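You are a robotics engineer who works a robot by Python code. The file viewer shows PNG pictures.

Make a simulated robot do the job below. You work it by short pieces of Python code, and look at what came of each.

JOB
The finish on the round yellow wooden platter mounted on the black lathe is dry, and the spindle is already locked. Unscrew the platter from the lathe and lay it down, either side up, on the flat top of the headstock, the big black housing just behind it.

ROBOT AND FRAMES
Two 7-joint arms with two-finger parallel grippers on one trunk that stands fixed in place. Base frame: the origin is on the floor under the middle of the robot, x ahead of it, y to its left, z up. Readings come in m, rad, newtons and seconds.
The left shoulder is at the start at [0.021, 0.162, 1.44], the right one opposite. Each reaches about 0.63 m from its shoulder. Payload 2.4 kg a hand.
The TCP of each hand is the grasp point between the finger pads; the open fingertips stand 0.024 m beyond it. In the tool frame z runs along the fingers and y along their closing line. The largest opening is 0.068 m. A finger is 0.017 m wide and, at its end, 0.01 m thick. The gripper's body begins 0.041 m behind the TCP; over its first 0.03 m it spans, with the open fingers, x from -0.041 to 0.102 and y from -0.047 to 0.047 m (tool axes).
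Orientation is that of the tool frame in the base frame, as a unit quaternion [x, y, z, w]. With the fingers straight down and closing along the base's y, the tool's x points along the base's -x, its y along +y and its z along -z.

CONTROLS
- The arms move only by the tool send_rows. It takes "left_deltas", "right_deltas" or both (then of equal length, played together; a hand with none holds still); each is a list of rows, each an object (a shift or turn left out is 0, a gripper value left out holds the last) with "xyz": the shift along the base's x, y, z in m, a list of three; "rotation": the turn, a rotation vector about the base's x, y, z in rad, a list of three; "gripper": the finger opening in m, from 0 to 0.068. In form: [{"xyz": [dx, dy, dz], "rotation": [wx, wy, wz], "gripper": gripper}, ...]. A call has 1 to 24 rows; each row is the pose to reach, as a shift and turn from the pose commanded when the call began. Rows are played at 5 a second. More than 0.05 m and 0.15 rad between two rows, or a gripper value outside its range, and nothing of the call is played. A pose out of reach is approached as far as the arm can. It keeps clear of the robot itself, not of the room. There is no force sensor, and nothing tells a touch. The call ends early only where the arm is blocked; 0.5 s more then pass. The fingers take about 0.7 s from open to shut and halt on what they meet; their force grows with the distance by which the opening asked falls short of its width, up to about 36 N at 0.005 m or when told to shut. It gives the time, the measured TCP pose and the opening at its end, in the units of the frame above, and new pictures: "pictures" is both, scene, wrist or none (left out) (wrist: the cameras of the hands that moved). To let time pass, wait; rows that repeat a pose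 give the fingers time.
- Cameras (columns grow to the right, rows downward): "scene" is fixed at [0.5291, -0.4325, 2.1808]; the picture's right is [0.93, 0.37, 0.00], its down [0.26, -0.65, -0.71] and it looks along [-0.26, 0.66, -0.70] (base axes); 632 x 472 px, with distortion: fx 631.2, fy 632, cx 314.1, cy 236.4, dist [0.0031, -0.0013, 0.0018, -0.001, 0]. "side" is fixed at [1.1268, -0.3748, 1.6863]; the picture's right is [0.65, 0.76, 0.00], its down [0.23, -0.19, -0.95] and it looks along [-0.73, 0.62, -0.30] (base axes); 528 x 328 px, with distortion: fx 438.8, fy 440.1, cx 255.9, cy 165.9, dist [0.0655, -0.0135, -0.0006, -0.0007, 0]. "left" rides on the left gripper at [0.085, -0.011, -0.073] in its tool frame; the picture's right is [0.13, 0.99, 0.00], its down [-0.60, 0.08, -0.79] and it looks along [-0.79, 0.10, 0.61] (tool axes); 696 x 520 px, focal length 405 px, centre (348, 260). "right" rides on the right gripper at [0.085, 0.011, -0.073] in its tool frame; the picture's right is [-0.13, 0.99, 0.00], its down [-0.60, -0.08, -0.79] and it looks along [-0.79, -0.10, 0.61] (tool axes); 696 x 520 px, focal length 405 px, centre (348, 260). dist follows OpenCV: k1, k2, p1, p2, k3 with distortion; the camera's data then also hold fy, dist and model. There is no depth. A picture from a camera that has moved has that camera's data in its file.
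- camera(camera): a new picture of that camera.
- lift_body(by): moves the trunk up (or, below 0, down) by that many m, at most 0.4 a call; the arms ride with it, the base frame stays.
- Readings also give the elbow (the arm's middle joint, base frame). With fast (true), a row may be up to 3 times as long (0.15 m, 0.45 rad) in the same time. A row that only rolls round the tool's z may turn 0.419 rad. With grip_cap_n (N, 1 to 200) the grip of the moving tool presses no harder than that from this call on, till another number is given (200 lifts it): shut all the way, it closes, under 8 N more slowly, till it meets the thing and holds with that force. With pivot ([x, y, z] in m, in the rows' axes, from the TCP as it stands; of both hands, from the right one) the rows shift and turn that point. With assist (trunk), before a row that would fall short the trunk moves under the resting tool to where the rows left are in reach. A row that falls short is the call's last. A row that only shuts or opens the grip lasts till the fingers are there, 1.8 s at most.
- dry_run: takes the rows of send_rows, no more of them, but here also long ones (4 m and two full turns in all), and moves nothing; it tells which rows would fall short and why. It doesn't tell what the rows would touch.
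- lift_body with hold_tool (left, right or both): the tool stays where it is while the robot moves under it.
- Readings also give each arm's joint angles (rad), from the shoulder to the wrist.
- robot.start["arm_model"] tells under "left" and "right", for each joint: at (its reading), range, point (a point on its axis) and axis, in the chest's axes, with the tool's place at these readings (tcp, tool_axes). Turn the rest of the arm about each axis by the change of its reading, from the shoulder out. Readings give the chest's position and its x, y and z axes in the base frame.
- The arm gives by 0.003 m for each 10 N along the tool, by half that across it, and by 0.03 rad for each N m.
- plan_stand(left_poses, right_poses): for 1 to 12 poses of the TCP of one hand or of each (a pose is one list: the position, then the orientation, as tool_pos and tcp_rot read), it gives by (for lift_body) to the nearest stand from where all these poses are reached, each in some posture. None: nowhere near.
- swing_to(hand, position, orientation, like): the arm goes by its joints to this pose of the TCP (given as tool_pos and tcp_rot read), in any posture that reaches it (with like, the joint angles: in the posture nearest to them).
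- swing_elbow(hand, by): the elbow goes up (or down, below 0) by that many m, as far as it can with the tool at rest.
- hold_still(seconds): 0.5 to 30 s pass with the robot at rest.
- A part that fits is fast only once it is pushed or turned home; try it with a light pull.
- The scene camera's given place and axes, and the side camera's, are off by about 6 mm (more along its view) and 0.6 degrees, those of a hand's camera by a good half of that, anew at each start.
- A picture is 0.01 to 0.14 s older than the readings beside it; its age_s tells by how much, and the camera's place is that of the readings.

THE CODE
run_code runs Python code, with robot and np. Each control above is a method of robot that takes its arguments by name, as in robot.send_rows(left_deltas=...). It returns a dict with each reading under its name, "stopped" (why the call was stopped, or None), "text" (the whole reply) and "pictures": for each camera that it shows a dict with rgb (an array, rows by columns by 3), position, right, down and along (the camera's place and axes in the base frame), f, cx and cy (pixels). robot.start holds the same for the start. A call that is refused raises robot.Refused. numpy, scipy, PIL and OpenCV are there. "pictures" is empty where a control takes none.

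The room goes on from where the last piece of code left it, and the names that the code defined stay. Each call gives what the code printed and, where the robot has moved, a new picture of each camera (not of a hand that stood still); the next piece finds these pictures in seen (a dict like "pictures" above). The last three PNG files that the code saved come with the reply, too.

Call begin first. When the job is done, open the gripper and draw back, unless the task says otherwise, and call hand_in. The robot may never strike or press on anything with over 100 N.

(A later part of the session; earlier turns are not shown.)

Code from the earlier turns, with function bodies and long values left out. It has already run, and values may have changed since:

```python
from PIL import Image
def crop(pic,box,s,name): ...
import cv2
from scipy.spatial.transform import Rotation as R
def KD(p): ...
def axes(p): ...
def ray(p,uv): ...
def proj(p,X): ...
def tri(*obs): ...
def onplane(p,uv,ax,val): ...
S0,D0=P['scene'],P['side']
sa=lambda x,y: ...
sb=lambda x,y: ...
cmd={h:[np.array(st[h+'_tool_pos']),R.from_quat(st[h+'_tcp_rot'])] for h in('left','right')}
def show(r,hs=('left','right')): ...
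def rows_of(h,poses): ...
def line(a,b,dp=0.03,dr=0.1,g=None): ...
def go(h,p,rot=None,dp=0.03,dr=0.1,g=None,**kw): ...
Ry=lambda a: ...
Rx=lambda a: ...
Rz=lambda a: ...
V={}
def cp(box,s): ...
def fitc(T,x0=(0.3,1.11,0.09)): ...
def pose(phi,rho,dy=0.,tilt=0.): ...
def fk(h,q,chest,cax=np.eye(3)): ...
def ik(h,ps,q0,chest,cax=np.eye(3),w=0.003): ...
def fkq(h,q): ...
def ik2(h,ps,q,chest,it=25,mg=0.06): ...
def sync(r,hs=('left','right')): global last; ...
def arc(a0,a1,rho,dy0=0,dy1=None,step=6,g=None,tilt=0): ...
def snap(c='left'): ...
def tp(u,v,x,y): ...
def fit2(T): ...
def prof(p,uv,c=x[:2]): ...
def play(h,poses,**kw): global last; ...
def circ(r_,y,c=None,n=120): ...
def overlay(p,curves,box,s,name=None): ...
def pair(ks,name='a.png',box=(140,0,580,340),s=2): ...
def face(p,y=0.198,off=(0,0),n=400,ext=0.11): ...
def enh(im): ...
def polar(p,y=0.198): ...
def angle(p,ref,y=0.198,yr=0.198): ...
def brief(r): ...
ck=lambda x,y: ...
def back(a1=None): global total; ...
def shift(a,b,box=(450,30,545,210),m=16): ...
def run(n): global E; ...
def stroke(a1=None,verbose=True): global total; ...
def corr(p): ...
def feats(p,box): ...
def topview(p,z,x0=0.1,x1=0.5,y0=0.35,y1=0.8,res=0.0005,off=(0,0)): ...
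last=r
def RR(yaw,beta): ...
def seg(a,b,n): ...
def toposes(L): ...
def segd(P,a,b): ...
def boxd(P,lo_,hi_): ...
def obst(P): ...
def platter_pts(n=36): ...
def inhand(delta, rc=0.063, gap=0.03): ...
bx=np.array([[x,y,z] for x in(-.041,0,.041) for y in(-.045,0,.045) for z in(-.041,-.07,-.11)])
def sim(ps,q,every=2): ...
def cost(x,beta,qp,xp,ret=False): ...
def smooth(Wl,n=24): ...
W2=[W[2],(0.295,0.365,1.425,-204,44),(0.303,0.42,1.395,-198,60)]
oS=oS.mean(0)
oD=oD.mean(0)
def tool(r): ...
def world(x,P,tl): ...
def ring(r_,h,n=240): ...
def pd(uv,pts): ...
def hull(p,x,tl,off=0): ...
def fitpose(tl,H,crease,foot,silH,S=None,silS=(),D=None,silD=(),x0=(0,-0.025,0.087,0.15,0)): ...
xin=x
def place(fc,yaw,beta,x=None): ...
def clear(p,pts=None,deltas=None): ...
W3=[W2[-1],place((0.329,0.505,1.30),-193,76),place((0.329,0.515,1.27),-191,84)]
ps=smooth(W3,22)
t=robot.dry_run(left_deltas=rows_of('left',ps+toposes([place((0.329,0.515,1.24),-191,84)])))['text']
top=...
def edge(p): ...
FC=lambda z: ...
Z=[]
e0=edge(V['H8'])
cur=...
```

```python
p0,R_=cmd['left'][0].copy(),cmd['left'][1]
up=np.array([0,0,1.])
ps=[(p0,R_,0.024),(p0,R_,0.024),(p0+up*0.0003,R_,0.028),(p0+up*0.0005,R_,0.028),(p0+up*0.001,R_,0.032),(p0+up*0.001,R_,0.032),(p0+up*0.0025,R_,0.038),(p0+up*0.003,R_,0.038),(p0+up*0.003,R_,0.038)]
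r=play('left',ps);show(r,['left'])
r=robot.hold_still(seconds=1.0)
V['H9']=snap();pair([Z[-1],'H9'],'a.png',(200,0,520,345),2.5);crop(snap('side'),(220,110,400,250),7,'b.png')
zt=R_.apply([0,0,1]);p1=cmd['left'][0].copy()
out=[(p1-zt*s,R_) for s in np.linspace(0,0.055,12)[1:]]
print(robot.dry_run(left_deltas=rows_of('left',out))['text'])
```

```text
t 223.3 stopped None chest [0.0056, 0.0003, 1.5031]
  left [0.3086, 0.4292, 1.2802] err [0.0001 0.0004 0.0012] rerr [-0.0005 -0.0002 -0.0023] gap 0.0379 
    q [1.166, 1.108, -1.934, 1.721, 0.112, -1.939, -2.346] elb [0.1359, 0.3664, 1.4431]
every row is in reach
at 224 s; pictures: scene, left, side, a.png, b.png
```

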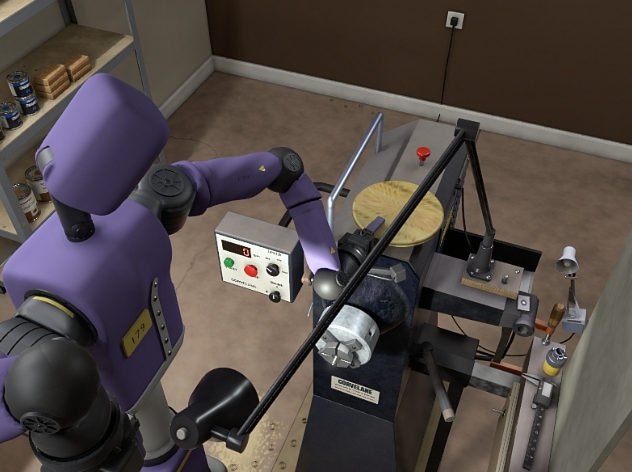

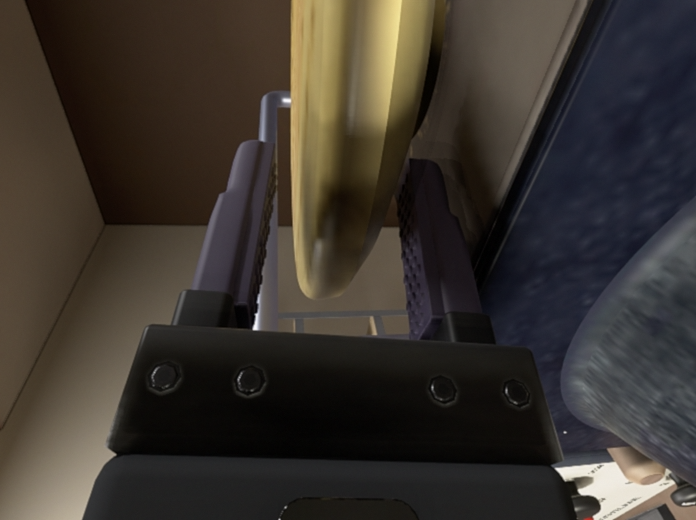

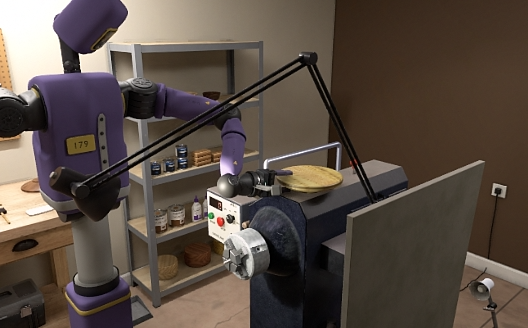

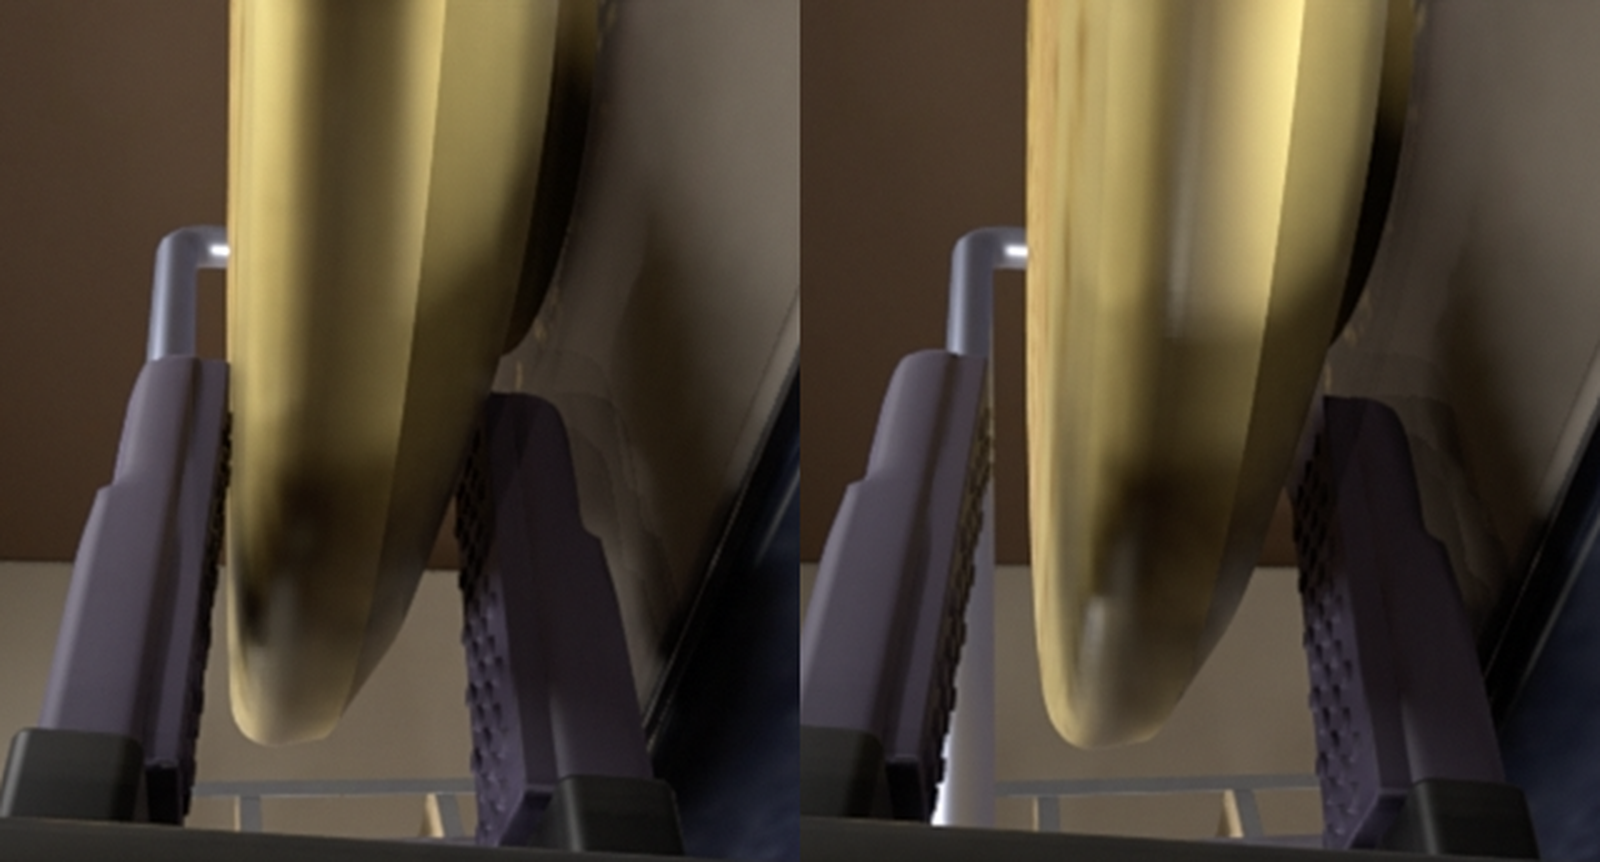

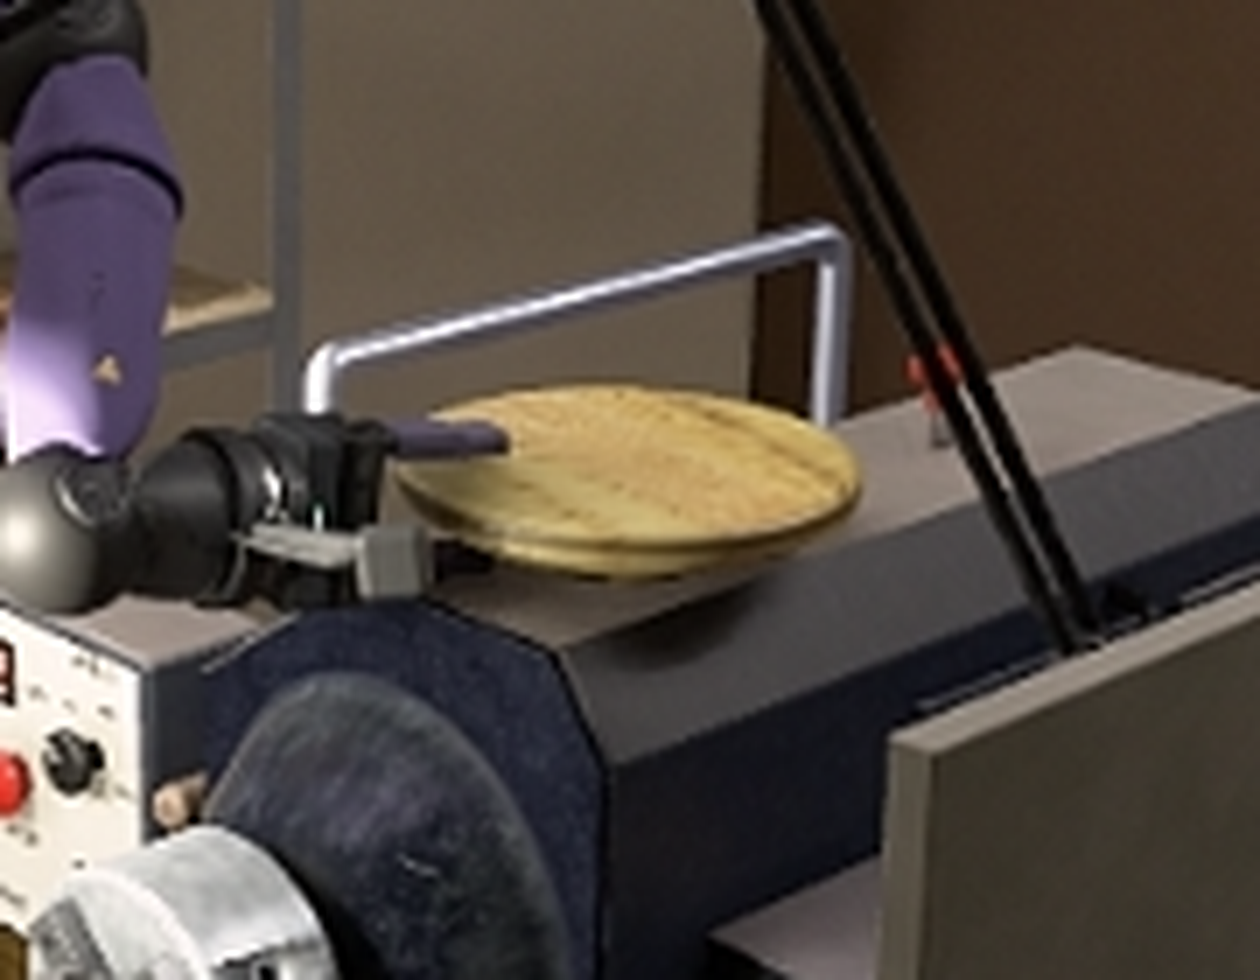

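```python
zh=zt*[1,1,0.5]
r=play('left',[(p1-zh*s,R_) for s in(0.002,0.005,0.009,0.014,0.02,0.026)]);show(r,['left']);V['H10']=snap()
if r['ok']:
    p2=cmd['left'][0].copy()
    ps=smooth([(*p2,-191,84),(*(p2-zt*0.04),-197,84)],10)
    t=robot.dry_run(left_deltas=rows_of('left',ps))['text'];print(t)
    if t.startswith('every'): r=play('left',ps);show(r,['left'])
crop(snap('side'),(220,110,400,250),7,'b.png')
```

```text
t 226.6 stopped None chest [0.0055, 0.0008, 1.5012]
  left [0.3028, 0.4041, 1.2812] err [-0.0008  0.0006  0.0008] rerr [-0.0005 -0.0002 -0.0023] gap 0.0379 
    q [1.428, 0.997, -2.288, 1.801, 0.33, -2.011, -2.154] elb [0.1631, 0.3524, 1.4632]
left hand would fall short: row 7, 8, 9, 10 (row 7: joint 3, 6 at its end (1 is at the shoulder); short by 0.006 m and 0.017 rad; another posture of the arm reaches the last pose; with assist the robot looks for a place from which the rows are in reach)
at 227 s; pictures: scene, left, side, b.png
```

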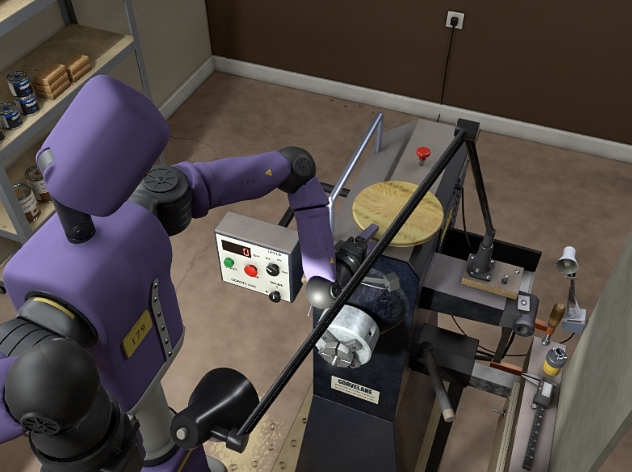

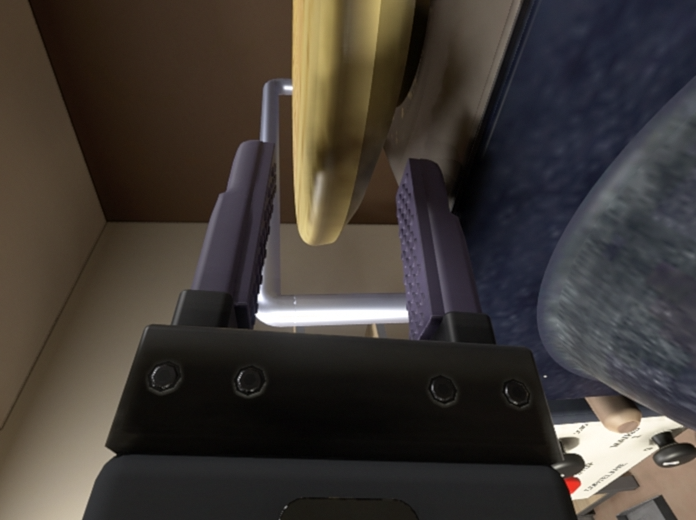

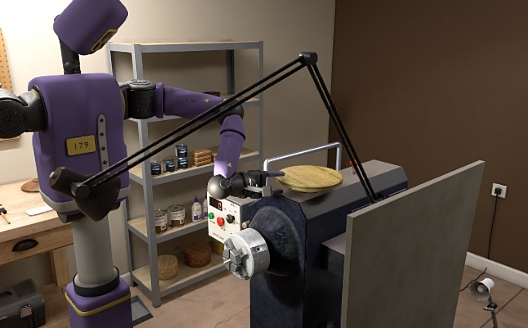

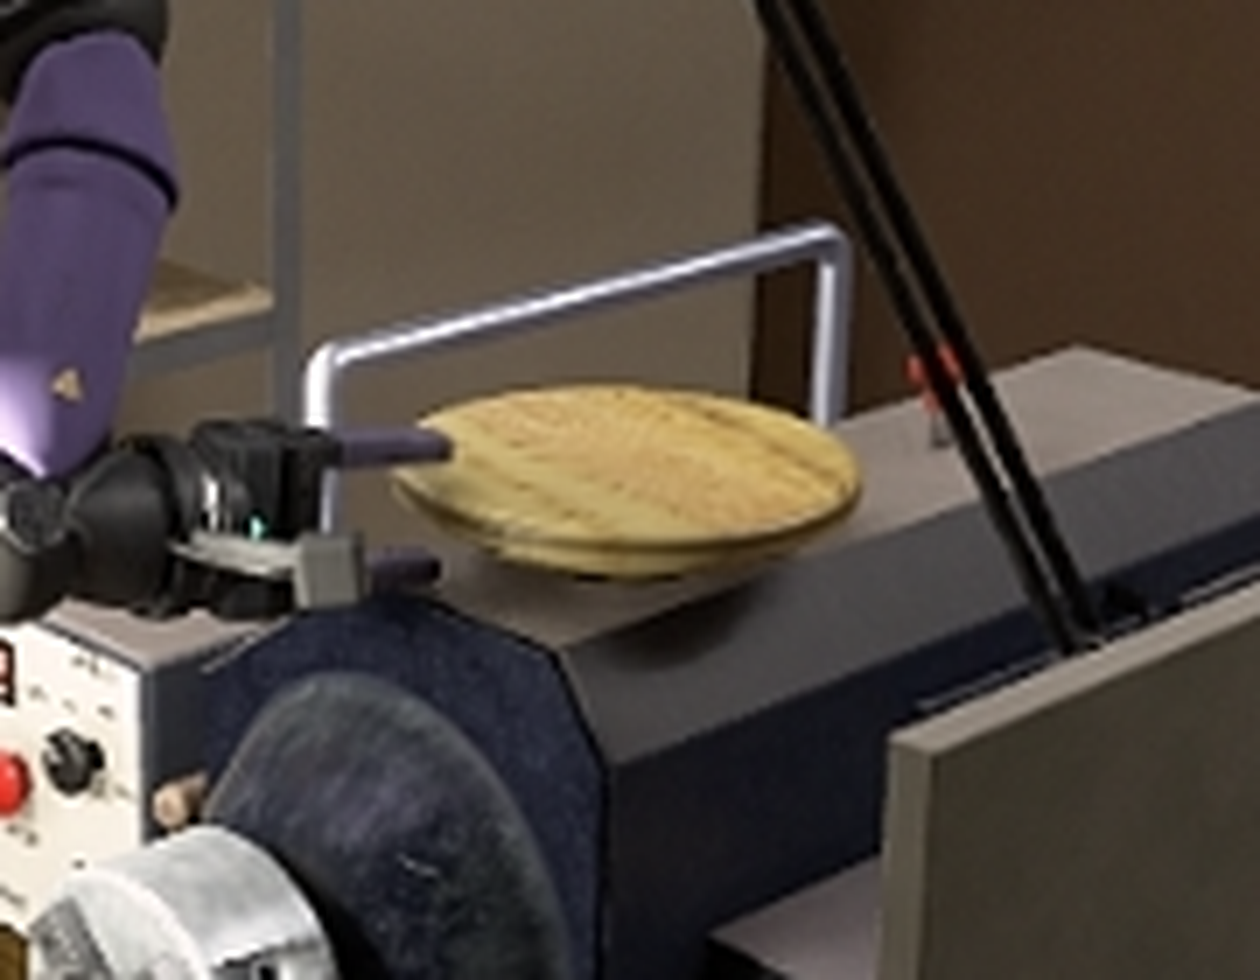

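```python
W4=[(*p2,-191,84),(*(p2-zt*0.014+up*0.002),-193,80.5),(*(p2-zt*0.04+up*0.018),-197,64)]
W5=[W4[-1],(0.275,0.32,1.34,-197,36),(0.24,0.26,1.38,-190,0)]
def handclear(ps):
    fing=np.array([[x,y,z] for x in(-.0085,.0085) for y in(-.03,-.019,.019,.03) for z in(.024,0,-.03)])
    for p in ps:
        P=p[1].apply(np.vstack([fing,bx]))+p[0];rr=np.hypot(P[:,0]-.329,P[:,1]-.515)
        print(round(float((rr-.095).min()),3),[c for c in clear(p) if not c[1].startswith('plat')][:2],end=' | ')
    print()
handclear(smooth(W4,6));handclear(smooth(W5,4))
ps=smooth(W4,14);t=robot.dry_run(left_deltas=rows_of('left',ps+smooth(W5,10)))['text'];print(t)
if t.startswith('every'):
    r=play('left',ps);show(r,['left'])
    if r['ok']:
        r=play('left',[p+(0.068 if i>6 else None,) for i,p in enumerate(smooth(W5,16))]);show(r,['left'])
```

```text
-0.003 [] | 0.006 [] | 0.014 [] | 0.021 [] | 0.023 [] | 0.024 [] | 
0.038 [] | 0.077 [(0.089, 'wrist/lamp1')] | 0.119 [(0.074, 'cam/lamp1'), (0.093, 'wrist/lamp1')] | 0.127 [(0.072, 'cam/lamp1'), (0.1, 'body/lamp1')] | 
every row is in reach
t 230.3 stopped None chest [0.005, 0.001, 1.5012]
  left [0.2941, 0.3648, 1.3044] err [-0.0019  0.0004  0.0018] rerr [-0.0034 -0.0008  0.0072] gap 0.0379 
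    q [1.606, 1.183, -2.185, 2.154, 0.466, -1.916, -2.318] elb [0.1312, 0.3759, 1.489]
t 234.0 stopped None chest [0.0044, 0.0011, 1.5012]
  left [0.2385, 0.2599, 1.3807] err [-0.0015 -0.0001  0.0007] rerr [0.0023 0.0038 0.0023] gap 0.0678 
    q [1.911, 1.484, -1.695, 2.276, 1.731, -1.716, -2.513] elb [0.0657, 0.3995, 1.512]
at 234 s; pictures: scene, left, side
```

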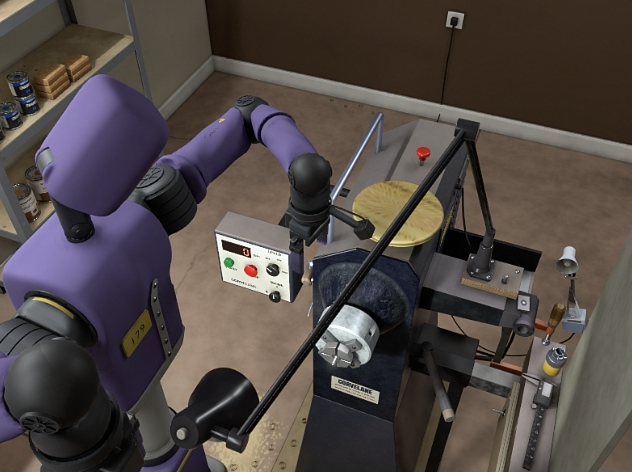

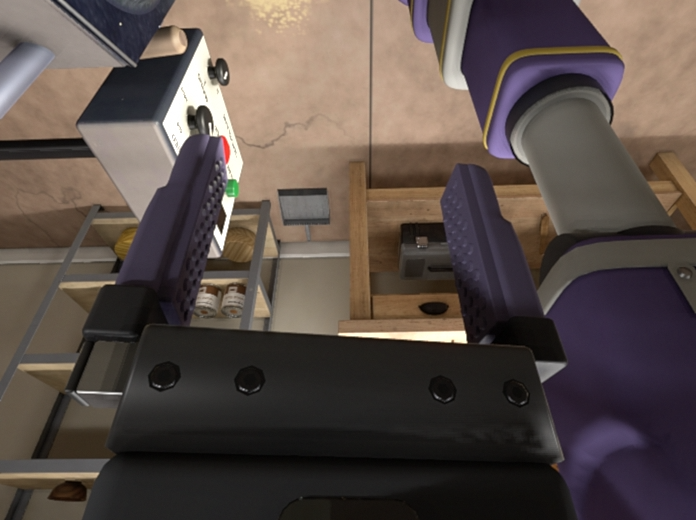

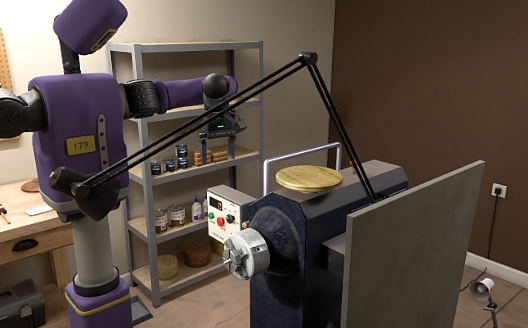

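```python
Da=seen['side']
r=robot.hold_still(seconds=4);Sf,Df=snap('scene'),snap('side')
print('platter shift px',shift(Da,Df,(278,163,342,195),5))
def lev(P,c): return Rx(-np.pi/2).apply(P-[0,.047,0])+c
def ov(p,off,box,s,c):
    q=dict(p);q['cx']=p['cx']+off[0];q['cy']=p['cy']+off[1]
    return overlay(q,[(lev(ring(.0954,.007,90),c),(255,0,0)),(lev(ring(.033,.047,40),c),(255,0,255)),(top,(0,255,255))],box,s)
c=np.array([0.329,0.515,1.243])
Image.fromarray(np.hstack([ov(Sf,oS,(320,140,470,280),5,c),ov(Df,oD,(240,110,390,250),5,c)])).save('a.png')
Image.fromarray(np.hstack([cv2.absdiff(Sf['rgb'],S0['rgb']),np.pad(cv2.absdiff(Df['rgb'],D0['rgb']),((0,144),(0,0),(0,0)))]).clip(0,85)*3).save('b.png')
```

```text
platter shift px (0, 0, 1.0)
at 238 s; pictures: scene, side, a.png, b.png
```

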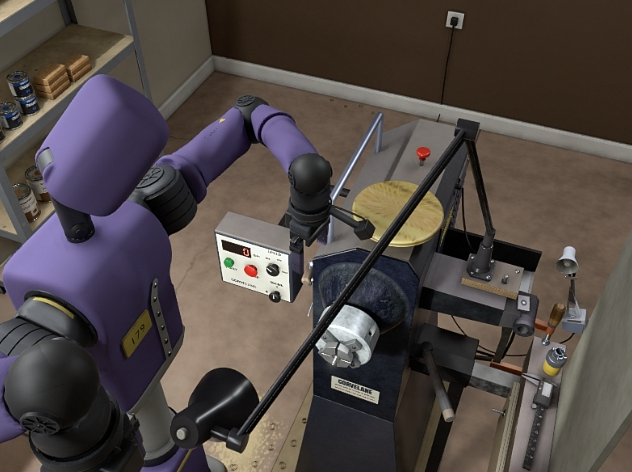

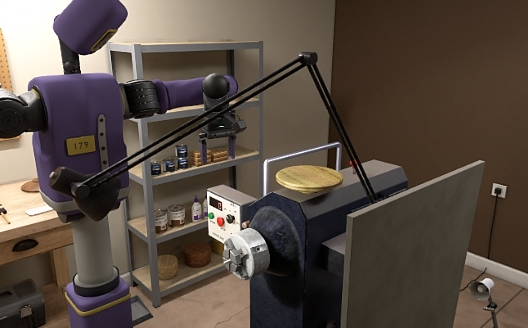

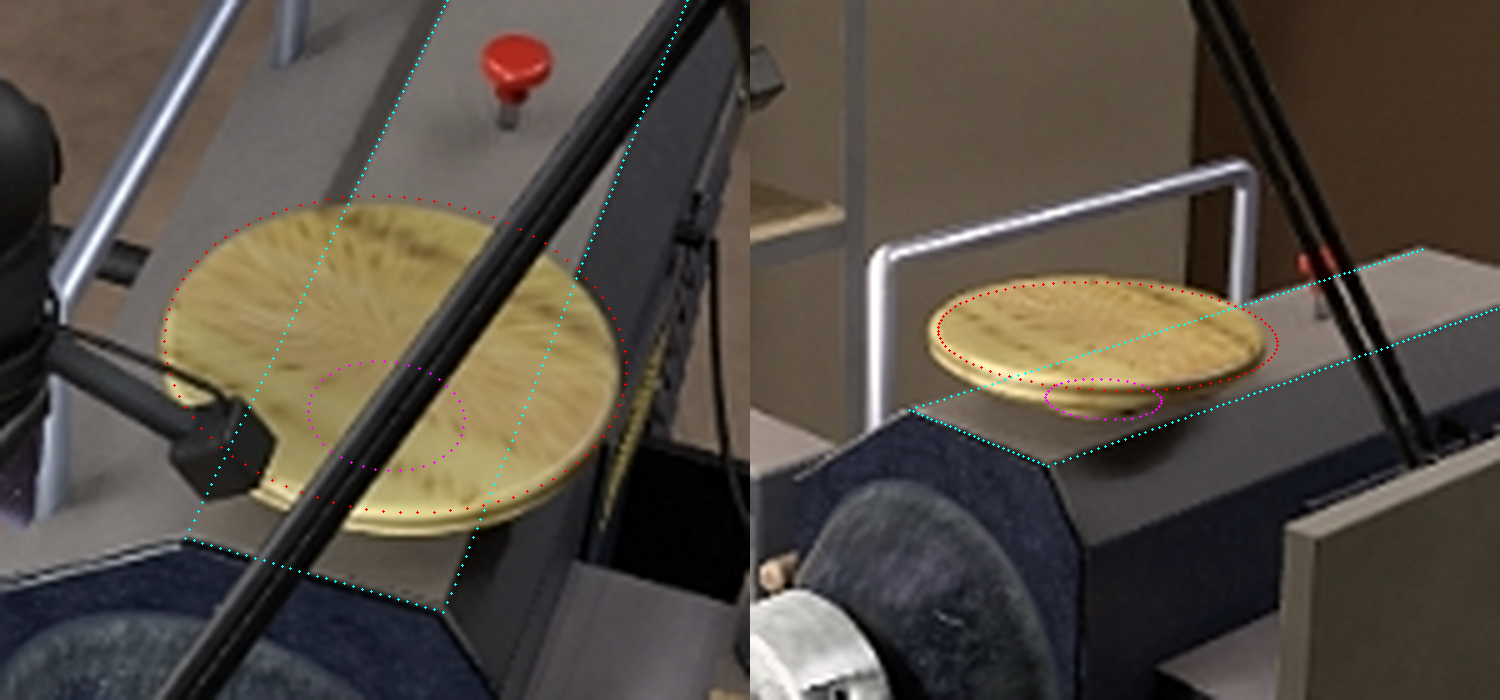

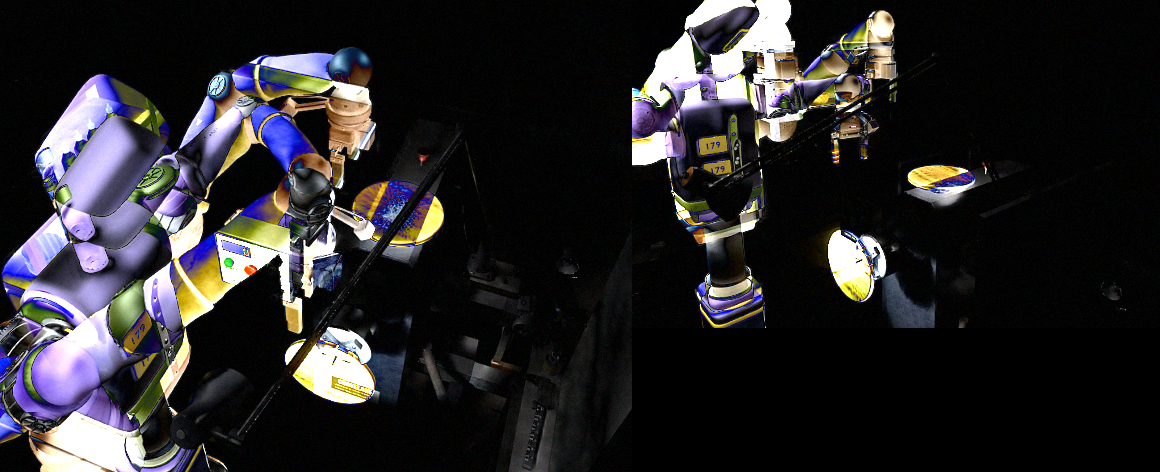

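Request:
hand_in()

```text
Handed in.
```

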